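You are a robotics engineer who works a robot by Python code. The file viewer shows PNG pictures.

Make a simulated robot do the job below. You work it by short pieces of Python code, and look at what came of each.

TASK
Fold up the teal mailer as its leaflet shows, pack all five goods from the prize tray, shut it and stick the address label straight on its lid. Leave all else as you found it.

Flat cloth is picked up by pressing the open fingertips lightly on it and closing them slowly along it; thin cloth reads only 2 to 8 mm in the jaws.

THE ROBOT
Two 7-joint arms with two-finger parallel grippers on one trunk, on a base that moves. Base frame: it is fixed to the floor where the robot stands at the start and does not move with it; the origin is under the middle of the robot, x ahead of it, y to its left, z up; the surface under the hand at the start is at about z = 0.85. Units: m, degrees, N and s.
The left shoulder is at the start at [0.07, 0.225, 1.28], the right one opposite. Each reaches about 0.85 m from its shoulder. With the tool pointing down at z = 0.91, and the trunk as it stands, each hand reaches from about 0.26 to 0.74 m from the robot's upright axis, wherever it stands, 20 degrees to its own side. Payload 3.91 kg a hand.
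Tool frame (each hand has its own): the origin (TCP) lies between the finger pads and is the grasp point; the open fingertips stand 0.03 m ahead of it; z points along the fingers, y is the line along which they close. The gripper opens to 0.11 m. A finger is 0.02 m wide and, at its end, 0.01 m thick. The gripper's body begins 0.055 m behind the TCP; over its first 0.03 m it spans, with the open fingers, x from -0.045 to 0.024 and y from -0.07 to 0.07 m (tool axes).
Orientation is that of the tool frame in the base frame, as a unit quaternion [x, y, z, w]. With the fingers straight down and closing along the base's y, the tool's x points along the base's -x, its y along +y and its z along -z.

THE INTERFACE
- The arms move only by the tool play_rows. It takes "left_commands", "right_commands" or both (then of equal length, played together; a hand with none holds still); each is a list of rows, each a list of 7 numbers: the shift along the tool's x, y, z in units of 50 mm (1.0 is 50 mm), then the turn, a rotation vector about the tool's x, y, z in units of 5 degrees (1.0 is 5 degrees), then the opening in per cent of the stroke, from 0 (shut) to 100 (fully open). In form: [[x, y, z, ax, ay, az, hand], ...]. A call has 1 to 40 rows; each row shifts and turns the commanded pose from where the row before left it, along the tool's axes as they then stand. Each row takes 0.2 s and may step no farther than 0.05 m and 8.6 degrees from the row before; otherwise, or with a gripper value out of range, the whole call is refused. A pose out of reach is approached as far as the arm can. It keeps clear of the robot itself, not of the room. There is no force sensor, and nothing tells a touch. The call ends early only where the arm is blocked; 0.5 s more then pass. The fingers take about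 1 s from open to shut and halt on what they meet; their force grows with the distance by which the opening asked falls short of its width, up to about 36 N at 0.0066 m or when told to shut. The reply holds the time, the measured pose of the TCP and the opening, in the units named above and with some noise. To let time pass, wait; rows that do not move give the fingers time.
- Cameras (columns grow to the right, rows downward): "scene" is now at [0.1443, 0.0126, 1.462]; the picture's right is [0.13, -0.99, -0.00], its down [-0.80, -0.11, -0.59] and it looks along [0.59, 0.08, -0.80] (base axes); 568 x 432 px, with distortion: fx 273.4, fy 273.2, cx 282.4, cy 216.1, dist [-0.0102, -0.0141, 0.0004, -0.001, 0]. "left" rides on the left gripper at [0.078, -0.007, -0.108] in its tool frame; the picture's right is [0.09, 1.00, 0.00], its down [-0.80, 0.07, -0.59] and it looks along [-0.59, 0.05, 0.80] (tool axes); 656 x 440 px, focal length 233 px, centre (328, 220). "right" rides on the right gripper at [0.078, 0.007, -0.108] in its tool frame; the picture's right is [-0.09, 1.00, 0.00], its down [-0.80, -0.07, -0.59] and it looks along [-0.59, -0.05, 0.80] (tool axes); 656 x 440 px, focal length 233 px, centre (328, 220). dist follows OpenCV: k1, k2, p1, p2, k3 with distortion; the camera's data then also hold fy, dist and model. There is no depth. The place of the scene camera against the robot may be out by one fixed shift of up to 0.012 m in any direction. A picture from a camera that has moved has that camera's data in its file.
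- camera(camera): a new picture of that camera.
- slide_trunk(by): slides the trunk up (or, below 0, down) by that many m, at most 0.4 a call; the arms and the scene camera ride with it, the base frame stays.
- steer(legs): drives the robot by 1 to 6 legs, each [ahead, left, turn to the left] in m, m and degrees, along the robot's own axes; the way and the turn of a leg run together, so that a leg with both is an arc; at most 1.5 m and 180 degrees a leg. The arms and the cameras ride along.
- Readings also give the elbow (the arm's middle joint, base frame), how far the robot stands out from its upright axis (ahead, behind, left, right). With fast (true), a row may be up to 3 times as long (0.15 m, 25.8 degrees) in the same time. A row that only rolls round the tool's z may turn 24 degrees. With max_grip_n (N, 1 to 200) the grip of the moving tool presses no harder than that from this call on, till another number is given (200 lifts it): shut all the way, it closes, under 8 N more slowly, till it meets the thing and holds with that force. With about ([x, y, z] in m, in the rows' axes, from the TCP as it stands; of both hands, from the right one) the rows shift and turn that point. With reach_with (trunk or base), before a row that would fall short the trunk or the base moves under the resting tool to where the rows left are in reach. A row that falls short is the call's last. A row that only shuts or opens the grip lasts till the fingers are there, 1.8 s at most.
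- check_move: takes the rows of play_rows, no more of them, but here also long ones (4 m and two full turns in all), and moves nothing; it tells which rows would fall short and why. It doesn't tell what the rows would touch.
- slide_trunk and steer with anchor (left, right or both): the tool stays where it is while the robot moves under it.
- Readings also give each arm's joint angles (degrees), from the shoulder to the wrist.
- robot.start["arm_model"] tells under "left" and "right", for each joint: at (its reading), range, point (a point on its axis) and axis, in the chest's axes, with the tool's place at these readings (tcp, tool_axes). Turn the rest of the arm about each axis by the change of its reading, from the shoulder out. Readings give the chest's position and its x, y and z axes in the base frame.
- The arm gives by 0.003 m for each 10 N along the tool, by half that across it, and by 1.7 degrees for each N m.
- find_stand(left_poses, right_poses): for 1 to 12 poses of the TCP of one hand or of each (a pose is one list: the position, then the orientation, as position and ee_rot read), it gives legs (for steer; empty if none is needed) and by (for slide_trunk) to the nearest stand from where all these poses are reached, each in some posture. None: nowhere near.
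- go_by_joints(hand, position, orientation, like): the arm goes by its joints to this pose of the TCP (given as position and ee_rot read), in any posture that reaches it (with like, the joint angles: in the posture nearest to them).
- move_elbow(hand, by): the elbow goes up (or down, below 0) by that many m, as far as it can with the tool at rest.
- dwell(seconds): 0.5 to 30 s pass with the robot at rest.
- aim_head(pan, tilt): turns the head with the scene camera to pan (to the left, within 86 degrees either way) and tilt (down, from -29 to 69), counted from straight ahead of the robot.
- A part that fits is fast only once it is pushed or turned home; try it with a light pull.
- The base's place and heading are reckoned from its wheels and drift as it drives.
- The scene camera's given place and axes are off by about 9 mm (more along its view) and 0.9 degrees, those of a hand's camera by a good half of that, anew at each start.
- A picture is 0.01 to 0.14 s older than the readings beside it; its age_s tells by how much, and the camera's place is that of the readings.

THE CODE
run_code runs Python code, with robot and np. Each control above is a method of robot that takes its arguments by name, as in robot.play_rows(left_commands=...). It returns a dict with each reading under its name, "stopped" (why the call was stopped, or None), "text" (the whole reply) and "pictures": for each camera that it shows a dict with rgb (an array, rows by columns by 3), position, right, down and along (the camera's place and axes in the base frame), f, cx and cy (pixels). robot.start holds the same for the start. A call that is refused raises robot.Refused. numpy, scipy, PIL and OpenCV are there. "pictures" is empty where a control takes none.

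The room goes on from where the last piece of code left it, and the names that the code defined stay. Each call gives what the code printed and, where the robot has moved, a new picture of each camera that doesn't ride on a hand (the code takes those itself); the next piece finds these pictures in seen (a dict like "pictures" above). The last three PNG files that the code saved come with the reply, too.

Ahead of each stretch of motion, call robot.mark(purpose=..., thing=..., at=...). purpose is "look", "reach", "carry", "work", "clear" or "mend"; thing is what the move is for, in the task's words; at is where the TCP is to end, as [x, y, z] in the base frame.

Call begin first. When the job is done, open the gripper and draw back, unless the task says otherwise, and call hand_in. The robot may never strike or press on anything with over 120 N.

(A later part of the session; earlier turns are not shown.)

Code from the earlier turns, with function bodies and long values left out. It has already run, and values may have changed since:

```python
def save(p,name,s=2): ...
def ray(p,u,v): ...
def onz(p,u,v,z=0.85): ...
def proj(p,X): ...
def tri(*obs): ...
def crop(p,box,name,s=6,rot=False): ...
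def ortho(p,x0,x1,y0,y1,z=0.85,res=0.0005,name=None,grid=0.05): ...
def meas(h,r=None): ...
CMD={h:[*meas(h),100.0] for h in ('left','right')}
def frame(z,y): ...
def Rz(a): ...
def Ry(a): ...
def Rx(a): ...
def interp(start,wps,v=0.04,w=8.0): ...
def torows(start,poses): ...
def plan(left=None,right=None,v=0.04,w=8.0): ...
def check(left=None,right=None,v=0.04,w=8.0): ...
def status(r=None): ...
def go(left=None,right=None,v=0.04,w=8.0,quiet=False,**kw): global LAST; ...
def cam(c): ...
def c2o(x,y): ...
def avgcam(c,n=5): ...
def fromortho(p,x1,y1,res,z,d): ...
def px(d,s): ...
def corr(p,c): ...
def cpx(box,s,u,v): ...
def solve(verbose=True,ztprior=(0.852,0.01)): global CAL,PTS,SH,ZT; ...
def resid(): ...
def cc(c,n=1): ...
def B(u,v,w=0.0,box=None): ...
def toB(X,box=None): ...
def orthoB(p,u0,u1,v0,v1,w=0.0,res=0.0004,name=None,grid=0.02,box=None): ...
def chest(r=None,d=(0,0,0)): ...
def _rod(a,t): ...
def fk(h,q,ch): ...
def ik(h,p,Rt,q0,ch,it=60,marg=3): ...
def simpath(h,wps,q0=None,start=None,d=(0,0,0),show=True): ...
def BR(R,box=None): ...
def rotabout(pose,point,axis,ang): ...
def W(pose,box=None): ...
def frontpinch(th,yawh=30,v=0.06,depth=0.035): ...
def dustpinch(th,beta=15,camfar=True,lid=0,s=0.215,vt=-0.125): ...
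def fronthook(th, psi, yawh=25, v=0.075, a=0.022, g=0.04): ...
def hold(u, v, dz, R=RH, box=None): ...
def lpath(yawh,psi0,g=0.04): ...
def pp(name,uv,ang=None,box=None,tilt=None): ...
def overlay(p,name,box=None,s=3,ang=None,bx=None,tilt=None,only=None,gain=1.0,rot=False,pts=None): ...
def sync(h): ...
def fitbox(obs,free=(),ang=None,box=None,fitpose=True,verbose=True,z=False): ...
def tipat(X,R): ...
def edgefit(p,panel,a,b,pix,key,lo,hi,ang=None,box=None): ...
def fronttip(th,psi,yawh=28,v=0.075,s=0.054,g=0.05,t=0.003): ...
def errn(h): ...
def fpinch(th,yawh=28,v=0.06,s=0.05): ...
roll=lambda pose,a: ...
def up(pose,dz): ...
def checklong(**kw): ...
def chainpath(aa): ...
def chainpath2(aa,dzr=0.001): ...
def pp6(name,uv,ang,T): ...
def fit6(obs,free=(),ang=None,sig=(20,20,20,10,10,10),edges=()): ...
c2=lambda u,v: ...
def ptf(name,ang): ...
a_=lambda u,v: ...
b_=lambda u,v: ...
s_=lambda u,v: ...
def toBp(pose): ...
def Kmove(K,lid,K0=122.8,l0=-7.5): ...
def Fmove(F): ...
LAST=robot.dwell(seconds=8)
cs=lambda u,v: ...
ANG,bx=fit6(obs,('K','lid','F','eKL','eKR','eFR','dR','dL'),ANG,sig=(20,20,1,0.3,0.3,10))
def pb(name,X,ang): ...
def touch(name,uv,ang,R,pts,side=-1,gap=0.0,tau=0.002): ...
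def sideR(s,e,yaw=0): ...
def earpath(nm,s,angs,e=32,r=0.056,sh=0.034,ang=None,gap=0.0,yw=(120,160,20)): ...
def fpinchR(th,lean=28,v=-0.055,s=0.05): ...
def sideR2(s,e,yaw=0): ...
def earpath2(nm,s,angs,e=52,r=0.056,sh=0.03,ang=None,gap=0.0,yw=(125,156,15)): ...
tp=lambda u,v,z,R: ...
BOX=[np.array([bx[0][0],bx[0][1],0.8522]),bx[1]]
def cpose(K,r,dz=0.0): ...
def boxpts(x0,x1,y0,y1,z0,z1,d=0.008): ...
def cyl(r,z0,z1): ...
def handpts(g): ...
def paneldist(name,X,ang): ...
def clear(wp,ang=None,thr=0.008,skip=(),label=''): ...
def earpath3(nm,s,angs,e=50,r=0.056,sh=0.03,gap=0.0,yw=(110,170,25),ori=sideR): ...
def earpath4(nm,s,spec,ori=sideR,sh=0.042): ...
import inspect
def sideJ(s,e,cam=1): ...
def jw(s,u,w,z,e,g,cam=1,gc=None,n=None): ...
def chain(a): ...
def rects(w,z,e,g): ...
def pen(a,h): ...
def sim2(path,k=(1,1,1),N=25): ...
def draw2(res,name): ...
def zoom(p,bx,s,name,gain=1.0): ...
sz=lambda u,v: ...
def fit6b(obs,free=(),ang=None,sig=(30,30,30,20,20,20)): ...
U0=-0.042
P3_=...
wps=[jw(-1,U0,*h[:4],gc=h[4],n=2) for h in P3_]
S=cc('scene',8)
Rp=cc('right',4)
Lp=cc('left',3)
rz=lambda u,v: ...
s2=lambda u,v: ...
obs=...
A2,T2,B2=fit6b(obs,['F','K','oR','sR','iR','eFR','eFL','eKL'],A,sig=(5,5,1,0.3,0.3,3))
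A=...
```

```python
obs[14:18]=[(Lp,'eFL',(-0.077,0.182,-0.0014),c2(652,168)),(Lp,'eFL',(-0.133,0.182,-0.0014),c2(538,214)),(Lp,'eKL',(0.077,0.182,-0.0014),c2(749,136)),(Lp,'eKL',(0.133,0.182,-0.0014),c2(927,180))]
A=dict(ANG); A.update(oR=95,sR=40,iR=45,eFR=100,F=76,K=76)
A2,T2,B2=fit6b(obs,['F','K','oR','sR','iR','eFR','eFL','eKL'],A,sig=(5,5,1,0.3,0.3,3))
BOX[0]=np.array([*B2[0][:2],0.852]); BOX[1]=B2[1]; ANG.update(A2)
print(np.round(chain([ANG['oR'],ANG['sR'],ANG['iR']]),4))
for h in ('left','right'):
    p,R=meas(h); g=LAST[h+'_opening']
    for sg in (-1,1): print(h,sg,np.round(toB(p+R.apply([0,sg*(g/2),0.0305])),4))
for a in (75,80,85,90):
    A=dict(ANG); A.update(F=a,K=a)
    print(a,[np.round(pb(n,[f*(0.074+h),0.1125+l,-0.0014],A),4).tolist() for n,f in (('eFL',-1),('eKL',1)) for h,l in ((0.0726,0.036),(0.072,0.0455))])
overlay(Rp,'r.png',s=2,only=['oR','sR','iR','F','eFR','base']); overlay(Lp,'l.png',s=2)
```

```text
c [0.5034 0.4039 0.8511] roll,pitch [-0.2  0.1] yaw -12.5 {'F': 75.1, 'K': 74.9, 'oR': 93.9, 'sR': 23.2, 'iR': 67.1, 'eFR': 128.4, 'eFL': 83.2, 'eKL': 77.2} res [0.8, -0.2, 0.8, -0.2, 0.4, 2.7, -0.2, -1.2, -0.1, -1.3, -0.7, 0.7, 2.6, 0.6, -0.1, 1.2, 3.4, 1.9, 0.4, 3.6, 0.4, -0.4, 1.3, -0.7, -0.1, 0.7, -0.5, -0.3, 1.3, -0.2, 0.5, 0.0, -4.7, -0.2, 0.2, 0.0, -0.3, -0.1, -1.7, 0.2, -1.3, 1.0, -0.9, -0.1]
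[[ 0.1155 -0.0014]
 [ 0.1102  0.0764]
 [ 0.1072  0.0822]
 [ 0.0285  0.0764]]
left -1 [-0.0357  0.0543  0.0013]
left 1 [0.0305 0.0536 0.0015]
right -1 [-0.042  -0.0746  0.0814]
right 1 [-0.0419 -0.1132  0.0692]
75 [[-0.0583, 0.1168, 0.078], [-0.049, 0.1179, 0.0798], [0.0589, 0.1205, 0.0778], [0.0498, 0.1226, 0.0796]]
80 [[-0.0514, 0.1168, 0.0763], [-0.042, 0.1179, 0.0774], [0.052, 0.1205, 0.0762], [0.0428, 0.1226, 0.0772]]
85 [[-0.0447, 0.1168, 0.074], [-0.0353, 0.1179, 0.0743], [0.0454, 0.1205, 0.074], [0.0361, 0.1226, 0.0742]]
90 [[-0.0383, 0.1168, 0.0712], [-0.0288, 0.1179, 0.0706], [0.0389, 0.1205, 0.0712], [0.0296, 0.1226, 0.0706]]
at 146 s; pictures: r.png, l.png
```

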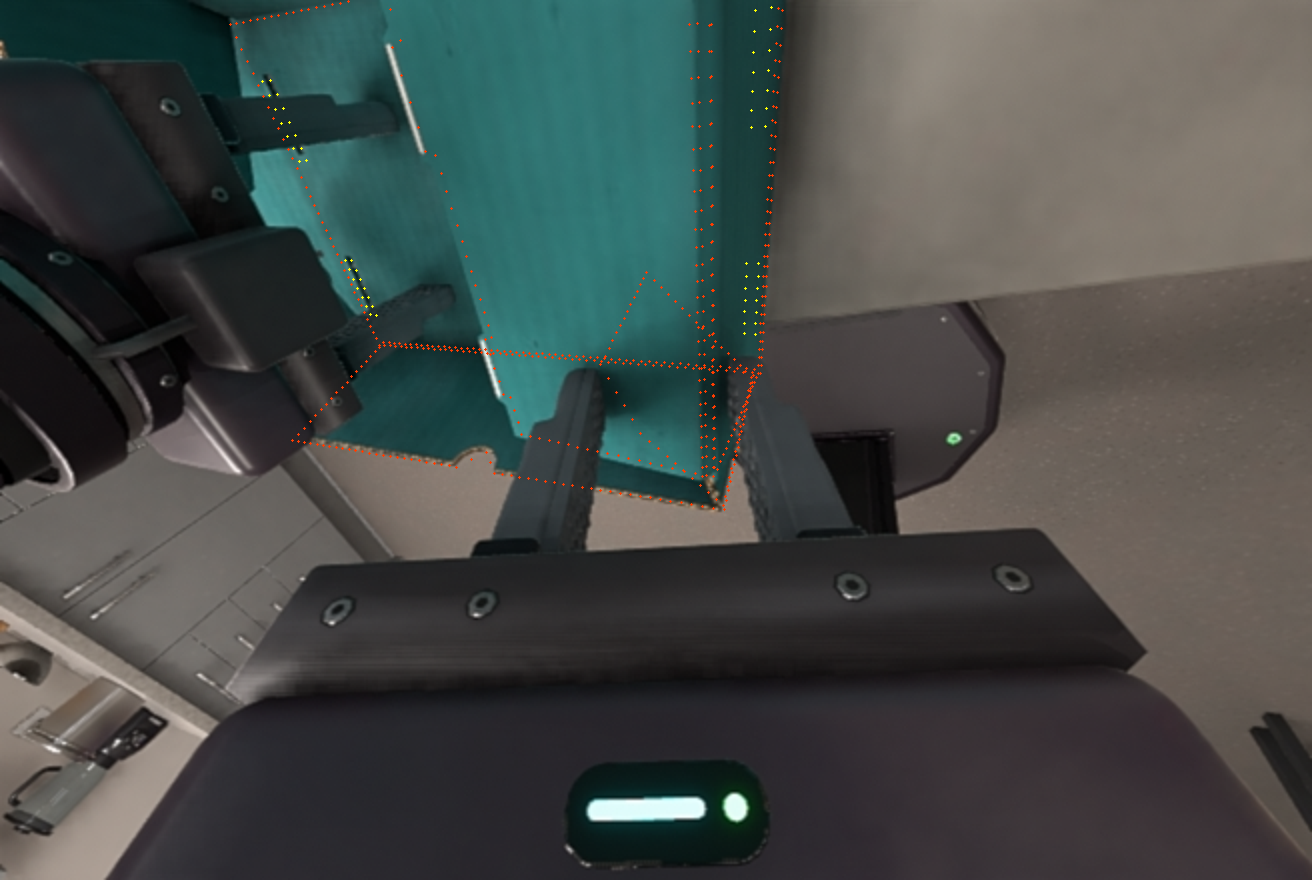

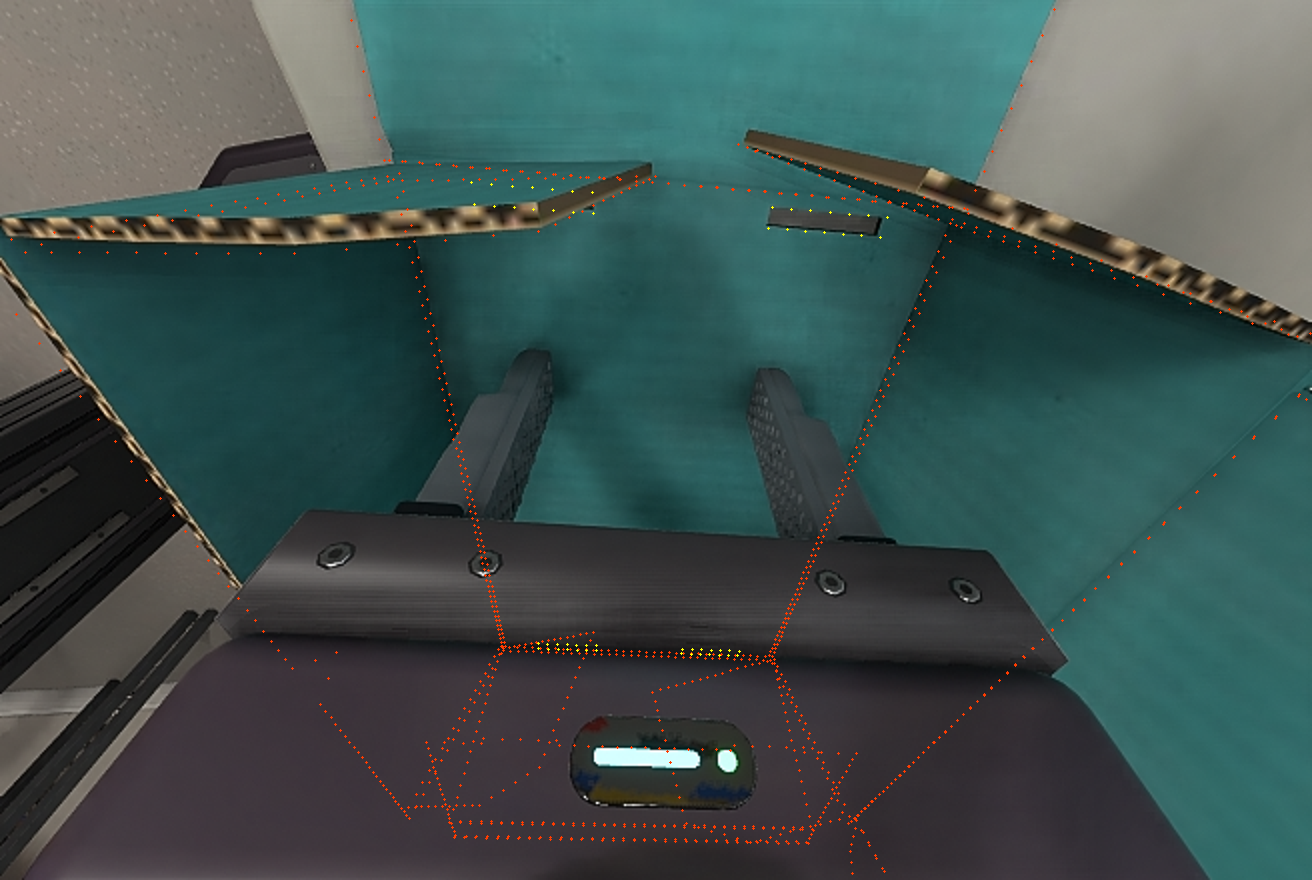

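```python
sync('right'); sync('left'); CMD['right'][2]=0.0404/0.11*100
RL=BR(frame([0,0,-1],[1,0,0])); pc=lambda g:g/0.11*100
def LE(u,v,z,g,n=None): return (B(u,v,z+0.032),RL,pc(g))+((n,) if n else ())
rw=[jw(-1,-0.042,0.1215,0.0666,58,0.046,n=3)]
lw=[LE(-0.002,0.055,0.045,0.085,2),LE(0,0.075,0.092,0.105,2),LE(0,0.112,0.093,0.105,1),LE(0,0.119,0.083,0.105,2)]
robot.mark(purpose='mend',thing='left ears of the teal mailer (draw front and back walls in)',at=list(lw[-1][0]))
go(left=lw,right=rw)
S=cc('scene',3); Rp=cc('right',2); Lp=cc('left',2)
ANG.update(oR=88,sR=39,iR=39,eFR=90,eKR=90)
overlay(S,'s.png',s=5,bx=(110,65,370,270),gain=1.3); overlay(Rp,'r.png',s=2,gain=1.5); overlay(Lp,'l.png',s=2)
```

```text
left p [0.5279 0.521  0.9641] err mm [-1.2  0.9 -2.9] rot err [ 0.4 -0.1  0. ] open 0.1049 q [114.1, 36.2, -122.5, 91.9, -71.9, 18.2, 40.5]
right p [0.4349 0.2972 0.9538] err mm [-2.  -0.4 -2.9] rot err [-0.4 -0.3  0.1] open 0.0459 q [98.7, 40.5, -106.8, 117.0, -45.3, 1.2, -1.4]
at 148 s; pictures: scene, s.png, r.png, l.png
```

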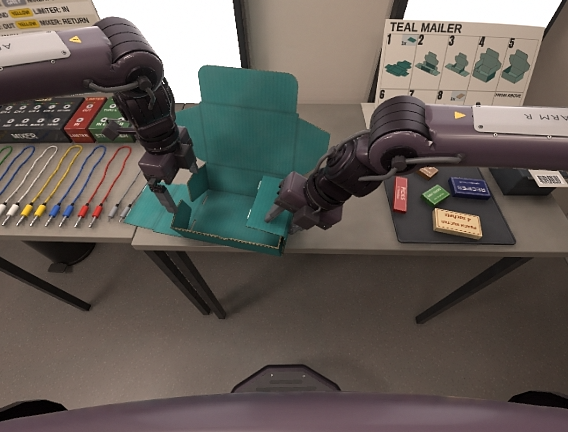

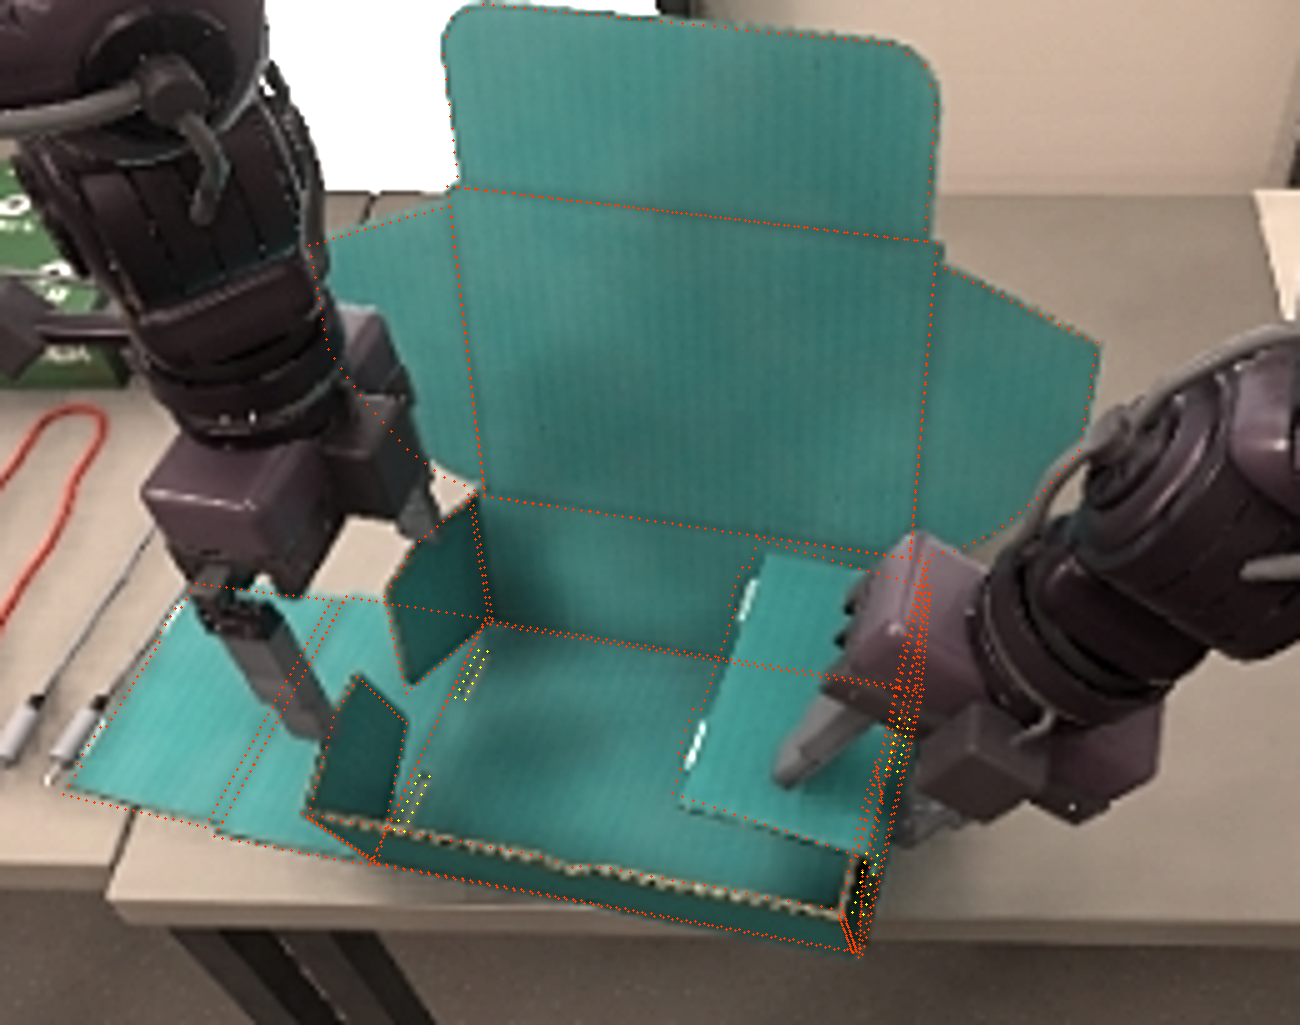

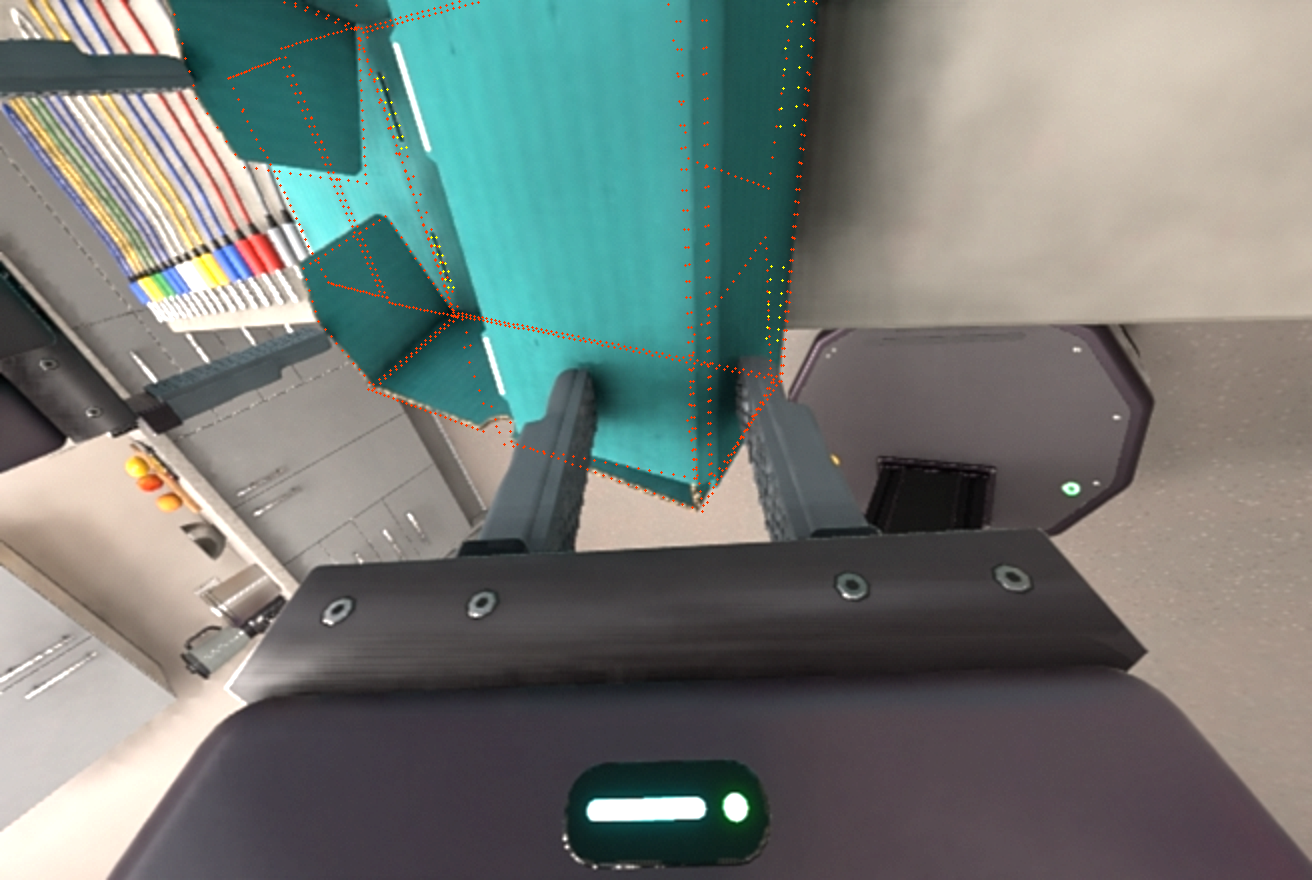

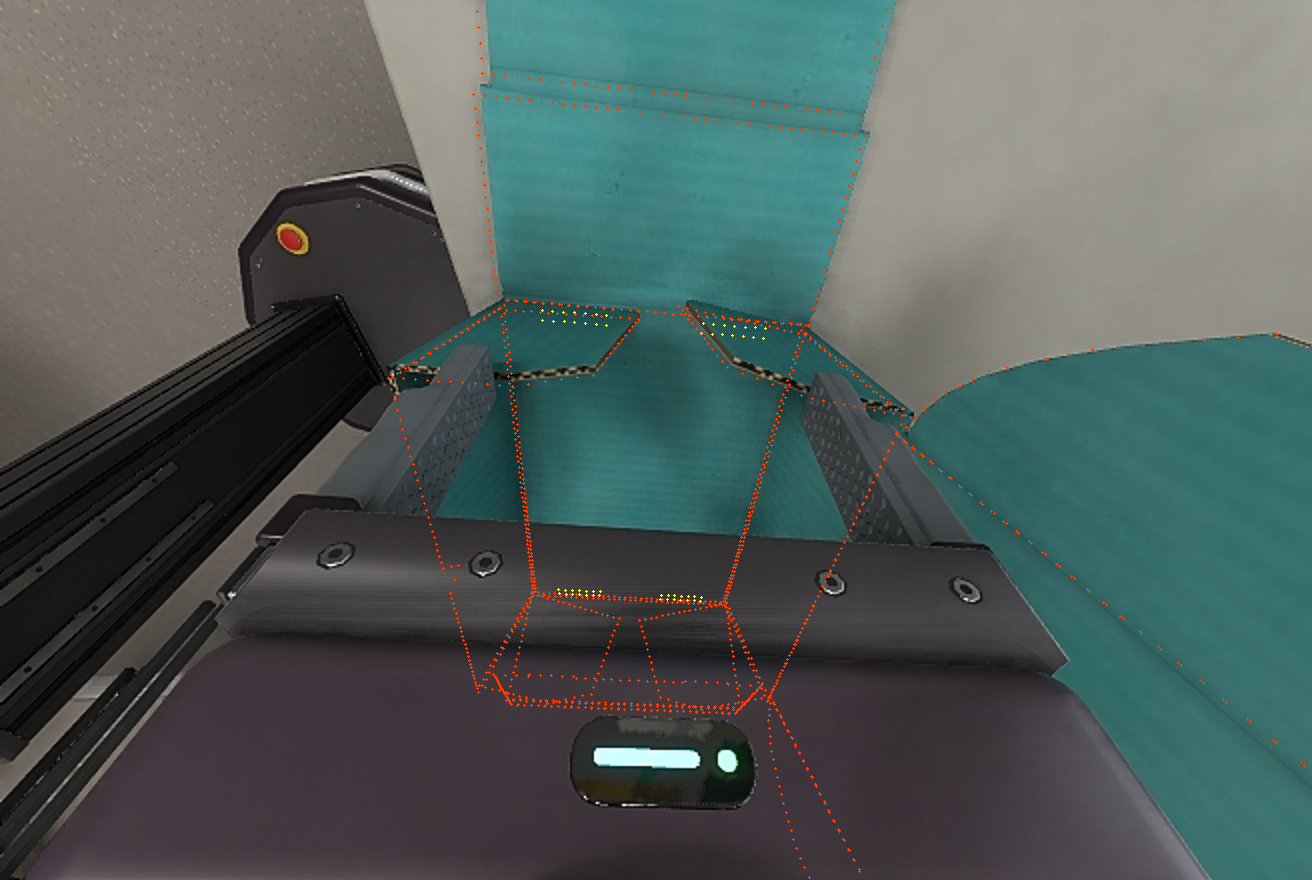

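```python
sync('left')
lw=[LE(0,0.119,0.0790,0.097,1),LE(0,0.119,0.0765,0.081,2),LE(0,0.119,0.0740,0.067,2),LE(0,0.119,0.0716,0.055,2)]
robot.mark(purpose='work',thing='front and back walls of the teal mailer (hold upright by the left ears)',at=list(lw[-1][0]))
go(left=lw)
S=cc('scene',3); Rp=cc('right',2); Lp=cc('left',2)
ANG.update(F=88,K=88)
overlay(S,'s.png',s=5,bx=(110,65,370,270),gain=1.3); overlay(Rp,'r.png',s=2,gain=1.5); overlay(Lp,'l.png',s=2)
```

```text
left p [0.5306 0.5188 0.958 ] err mm [ 1.5 -1.3  2.4] rot err [-0.3  0.   0.1] open 0.055 q [113.0, 36.0, -122.4, 90.9, -71.0, 18.2, 40.1]
right p [0.4349 0.297  0.9537] err mm [-2.  -0.6 -3. ] rot err [-0.3 -0.5  0. ] open 0.0459 q [98.7, 40.5, -106.9, 116.9, -45.2, 1.1, -1.5]
at 150 s; pictures: scene, s.png, r.png, l.png
```

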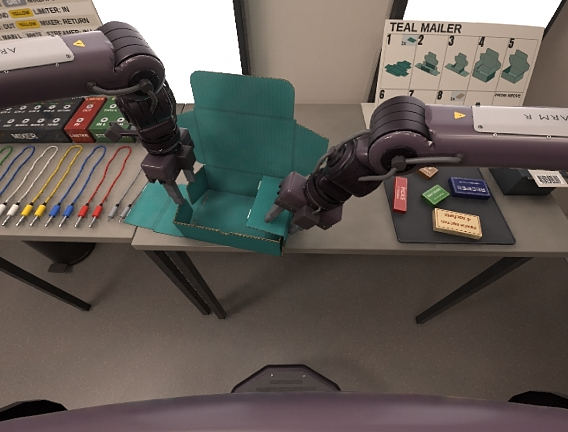

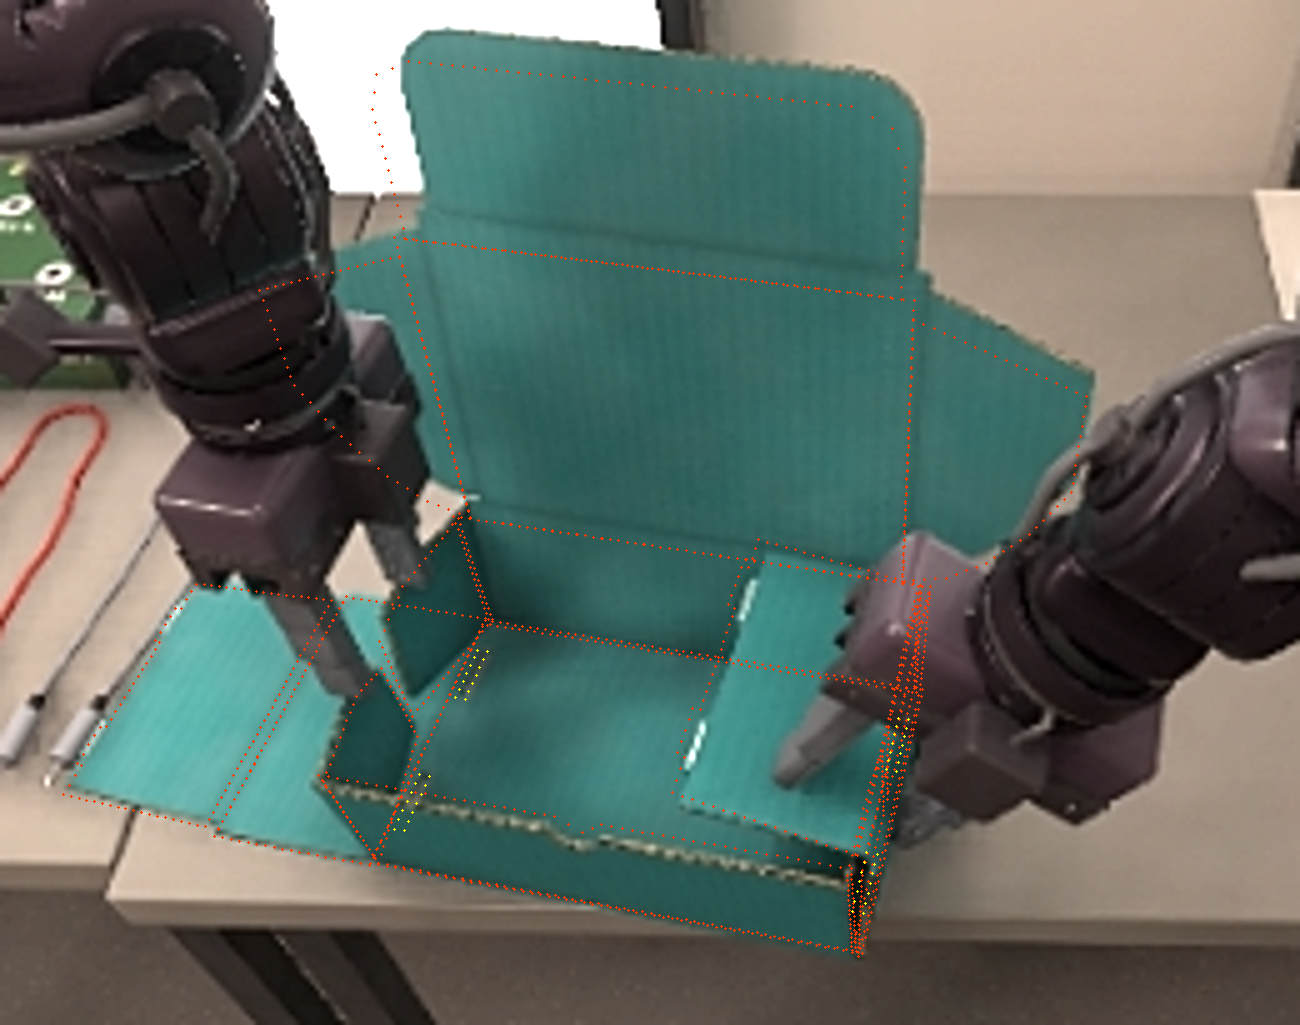

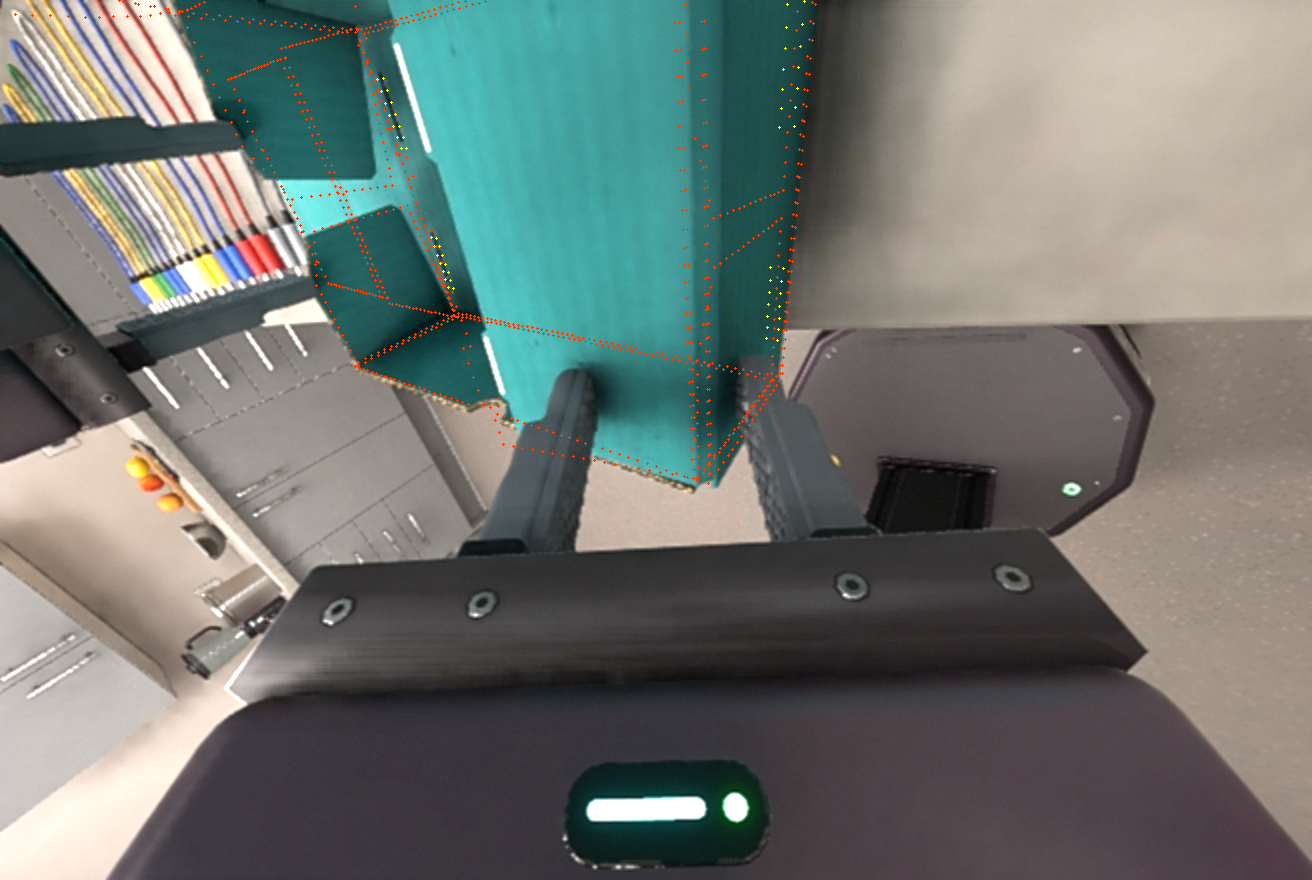

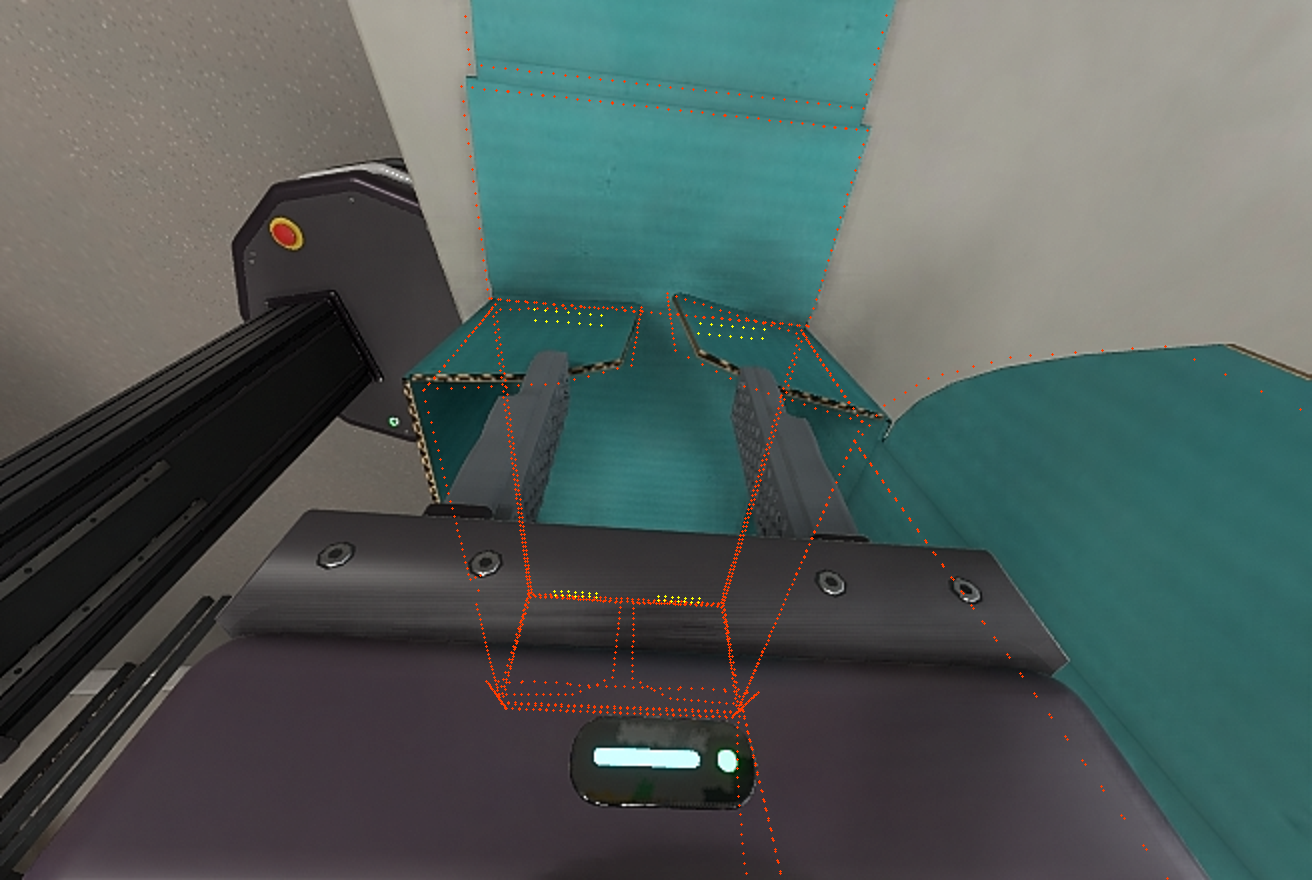

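```python
Lp=cc('left',4); Rp=cc('right',4)
zoom(Lp,(190,130,460,230),5,'l2.png',1.6); zoom(Rp,(80,0,260,220),5,'r2.png',2.0)
obs=[(Lp,'oL',(-0.075,0.1935),c2(466,76)),(Lp,'oL',(0.075,0.1935),c2(870,126)),(Lp,'F',(-0.152,0.1125,-0.0014),c2(406,379)),(Lp,'K',(0.151,0.1125,-0.0014),c2(891,424)),
(Lp,'eFL',(-0.133,0.182,-0.0014),c2(621,364)),(Lp,'eKL',(0.133,0.182,-0.0014),c2(699,352)),(Lp,'eFL',(-0.077,0.182,-0.0014),c2(639,305)),(Lp,'eKL',(0.077,0.182,-0.0014),c2(676,294)),(Lp,'dL',(0.215,0.173),c2(1228,345)),
(Rp,'eKL',(0.077,0.182),c2(374,178)),(Rp,'eKL',(0.133,0.182),c2(277,179)),(Rp,'eFL',(-0.077,0.182),c2(396,205)),(Rp,'eFL',(-0.133,0.182),c2(305,236)),(Rp,'F',(-0.152,0.1125),c2(358,364)),(Rp,'F',(-0.152,-0.1125,-0.0014),c2(697,490)),
(S,'lid',(0.294,-0.104),sz(931,272))]
A2,T2,B2=fit6b(obs,['F','K','lid','eFL','eKL'],ANG,sig=(5,5,1,0.3,0.3,3))
```

```text
c [0.505  0.4051 0.8507] roll,pitch [ 0.2 -0. ] yaw -12.9 {'F': 83.2, 'K': 82.7, 'lid': -1.4, 'eFL': 83.4, 'eKL': 77.6} res [0.9, 1.8, 1.8, 0.8, -0.3, 1.4, -0.5, -2.4, 0.3, -0.5, 0.6, 0.2, 2.4, -0.1, -0.8, -0.6, 0.3, -0.1, 3.4, 1.3, -2.6, 1.8, 0.6, -0.4, 1.1, 1.7, -1.6, 3.1, -0.4, 0.0, -2.2, 2.2]
at 150 s; pictures: l2.png, r2.png
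```

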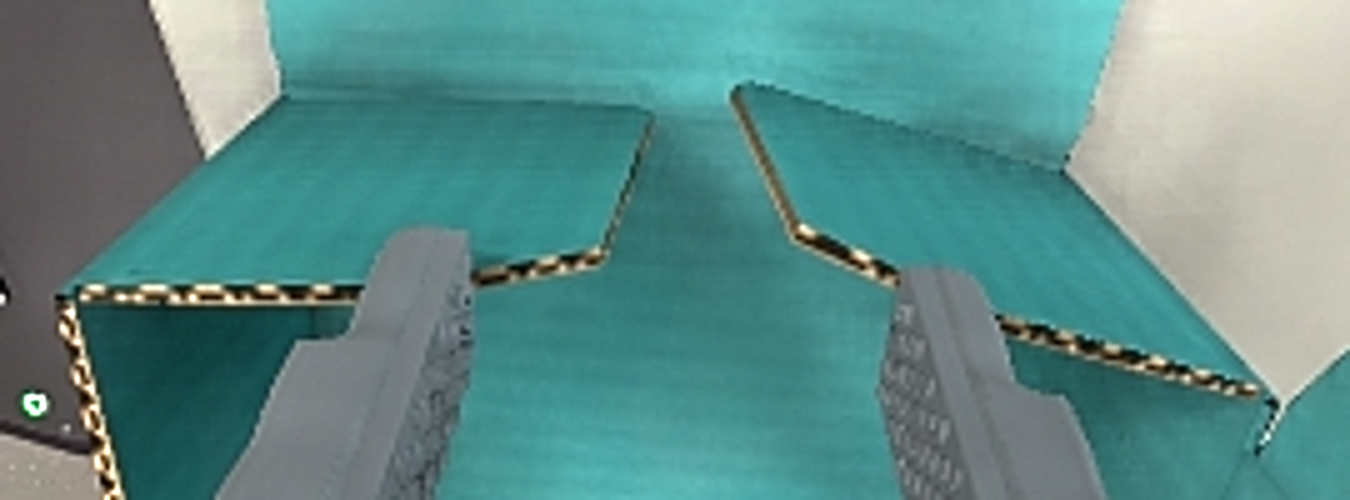

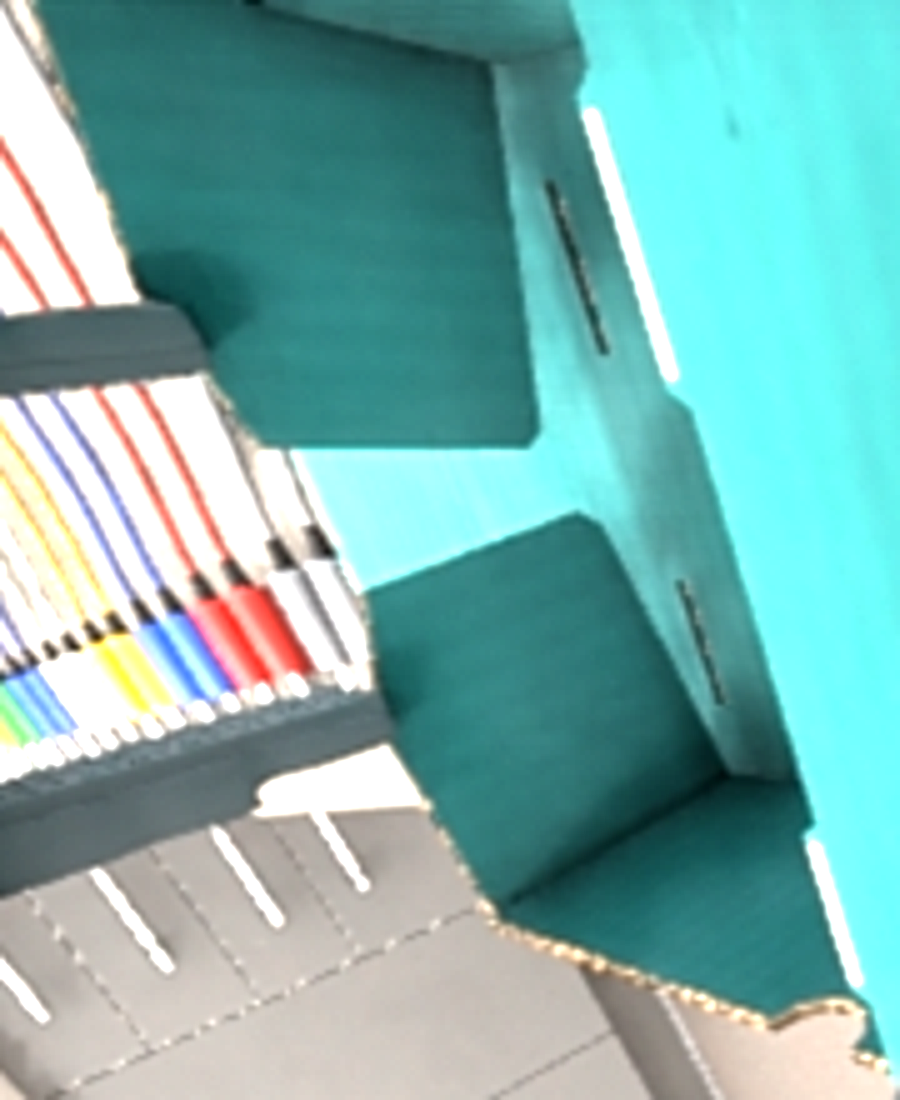

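```python
BOX[0]=np.array([0.5043,0.4045,0.852]); BOX[1]=-12.7; ANG.update(A2)
p0=CMD['left'][0].copy()
go(left=[(p0+[0,0,-0.0006],None,pc(0.047),1),(p0+[0,0,-0.0020],None,pc(0.040),1),(p0+[0,0,-0.0033],None,pc(0.040),2)])
S=cc('scene',3); Rp=cc('right',2); Lp=cc('left',2)
ANG.update(F=88,K=88)
overlay(S,'s.png',s=5,bx=(110,65,370,270),gain=1.3); overlay(Rp,'r.png',s=2,gain=1.5); overlay(Lp,'l.png',s=2)
```

```text
left p [0.5296 0.518  0.9552] err mm [ 0.5 -2.1  2.9] rot err [-0.3  0.   0.1] open 0.0393 q [112.7, 36.0, -122.4, 91.1, -70.8, 17.8, 40.4]
right p [0.4349 0.2971 0.9537] err mm [-2.  -0.5 -3. ] rot err [-0.3 -0.4  0. ] open 0.0459 q [98.7, 40.5, -106.9, 116.9, -45.3, 1.1, -1.5]
at 152 s; pictures: scene, s.png, r.png, l.png
```

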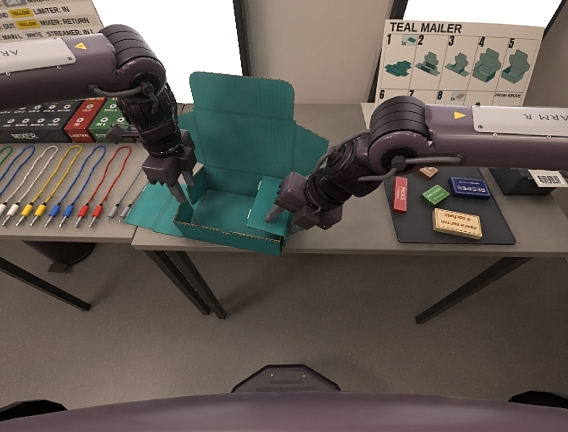

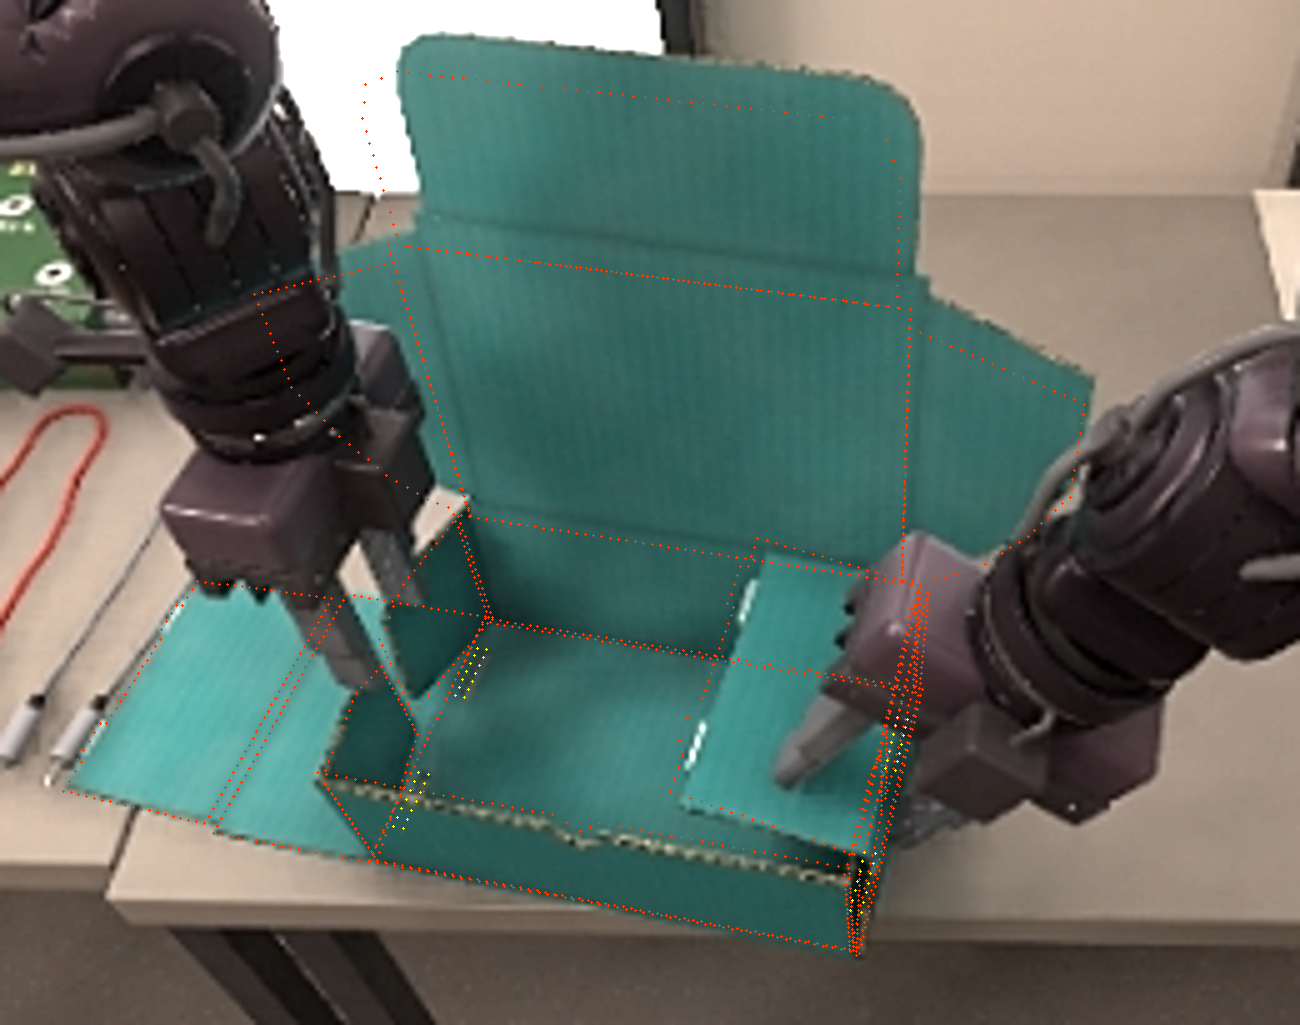

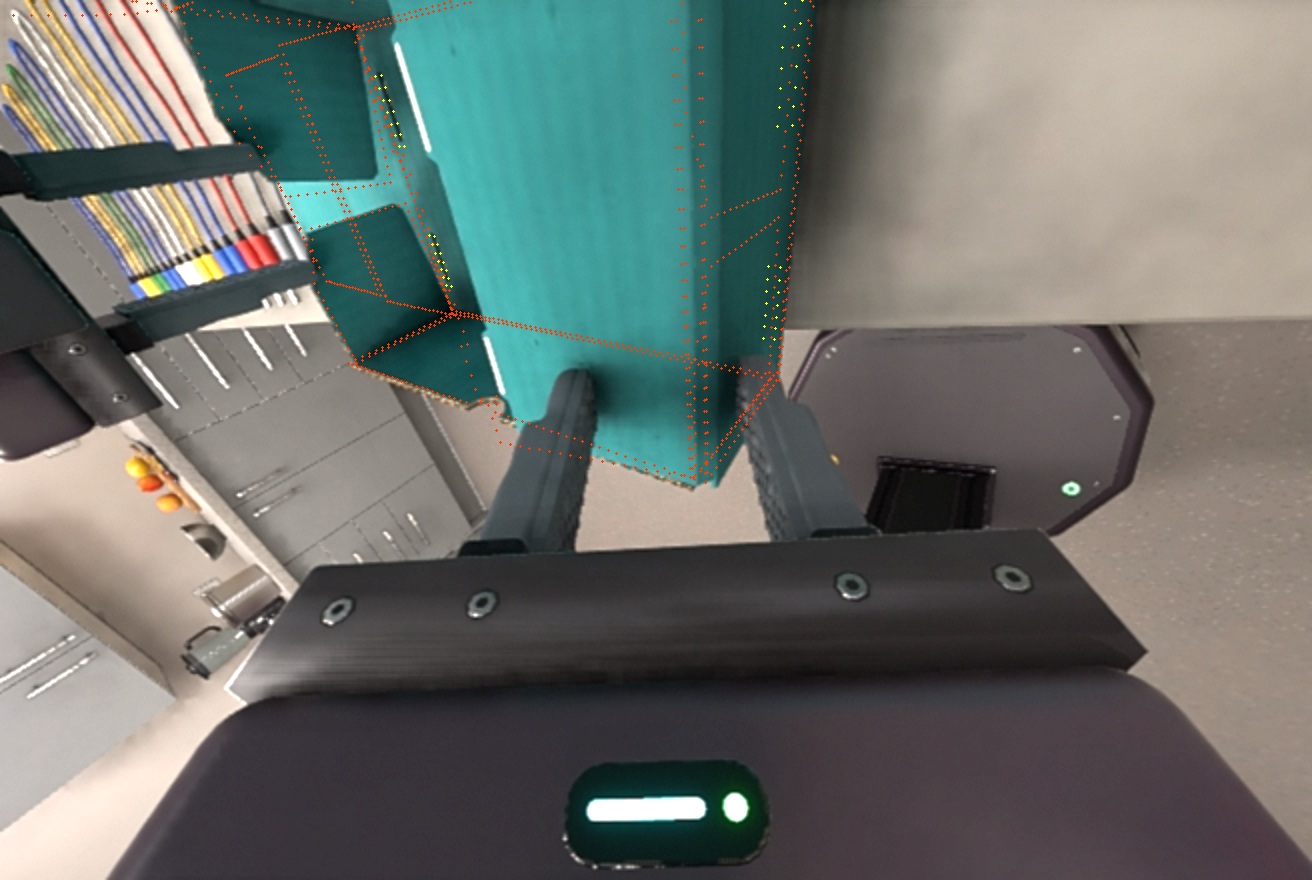

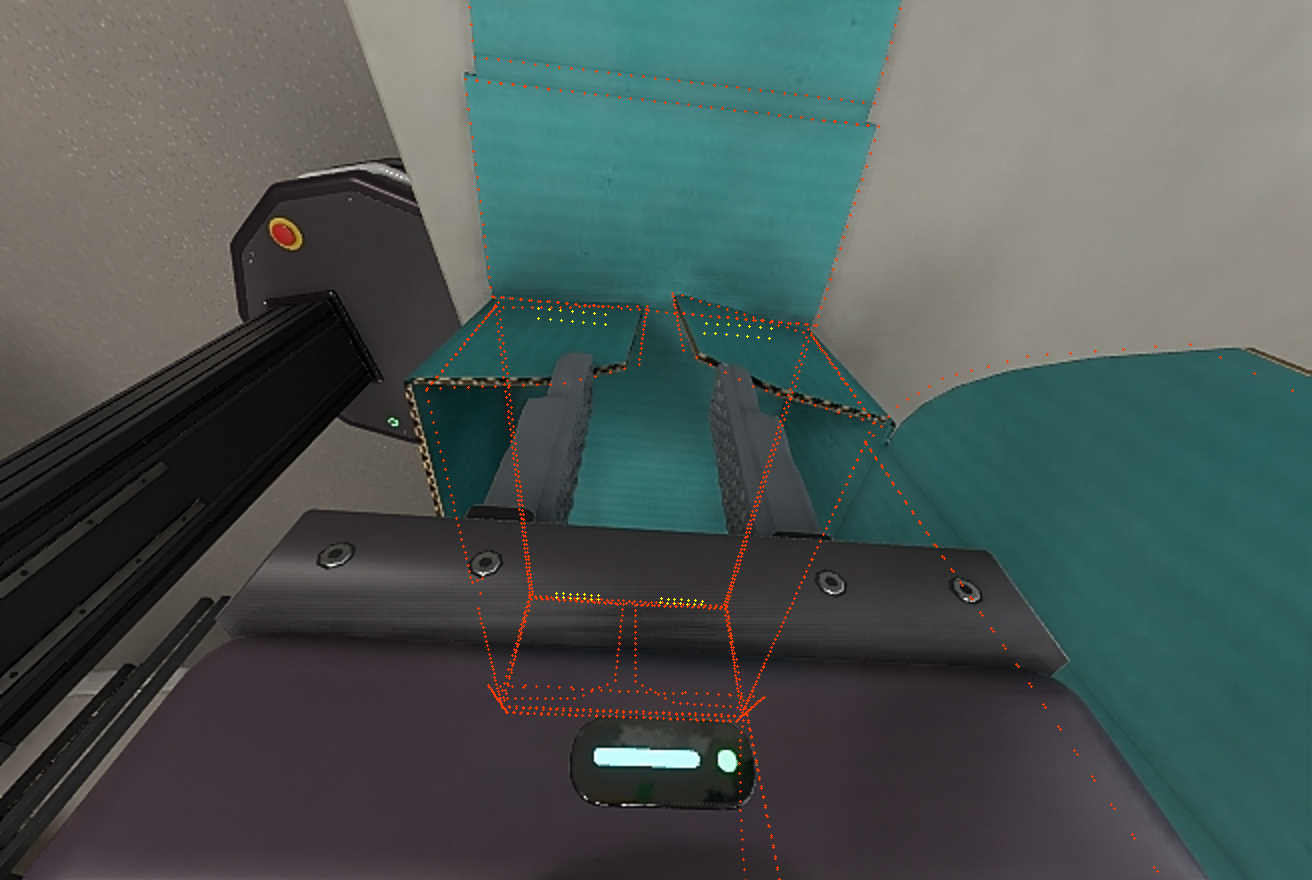

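```python
p0=CMD['left'][0].copy()
go(left=[(p0+[0,0,-0.0035],None,None,1),(p0+[0,0,-0.004],None,None,1),(p0+[0,0,-0.0045],None,pc(0.034),1),(p0+[0,0,-0.005],None,pc(0.028),1),(None,None,None,1)])
S=cc('scene',3); Rp=cc('right',2); Lp=cc('left',2)
overlay(S,'s.png',s=5,bx=(110,65,370,270),gain=1.3); overlay(Rp,'r.png',s=2,gain=1.5); overlay(Lp,'l.png',s=2)
```

```text
left p [0.5288 0.5196 0.9502] err mm [-0.3 -0.5  2.9] rot err [-0.  -0.2 -0. ] open 0.0272 q [112.1, 35.9, -122.5, 90.9, -70.4, 17.3, 40.2]
right p [0.4346 0.2967 0.9536] err mm [-2.3 -0.9 -3.1] rot err [-0.3 -0.5  0. ] open 0.0458 q [98.7, 40.5, -106.9, 117.0, -45.3, 1.1, -1.5]
at 153 s; pictures: scene, s.png, r.png, l.png
```

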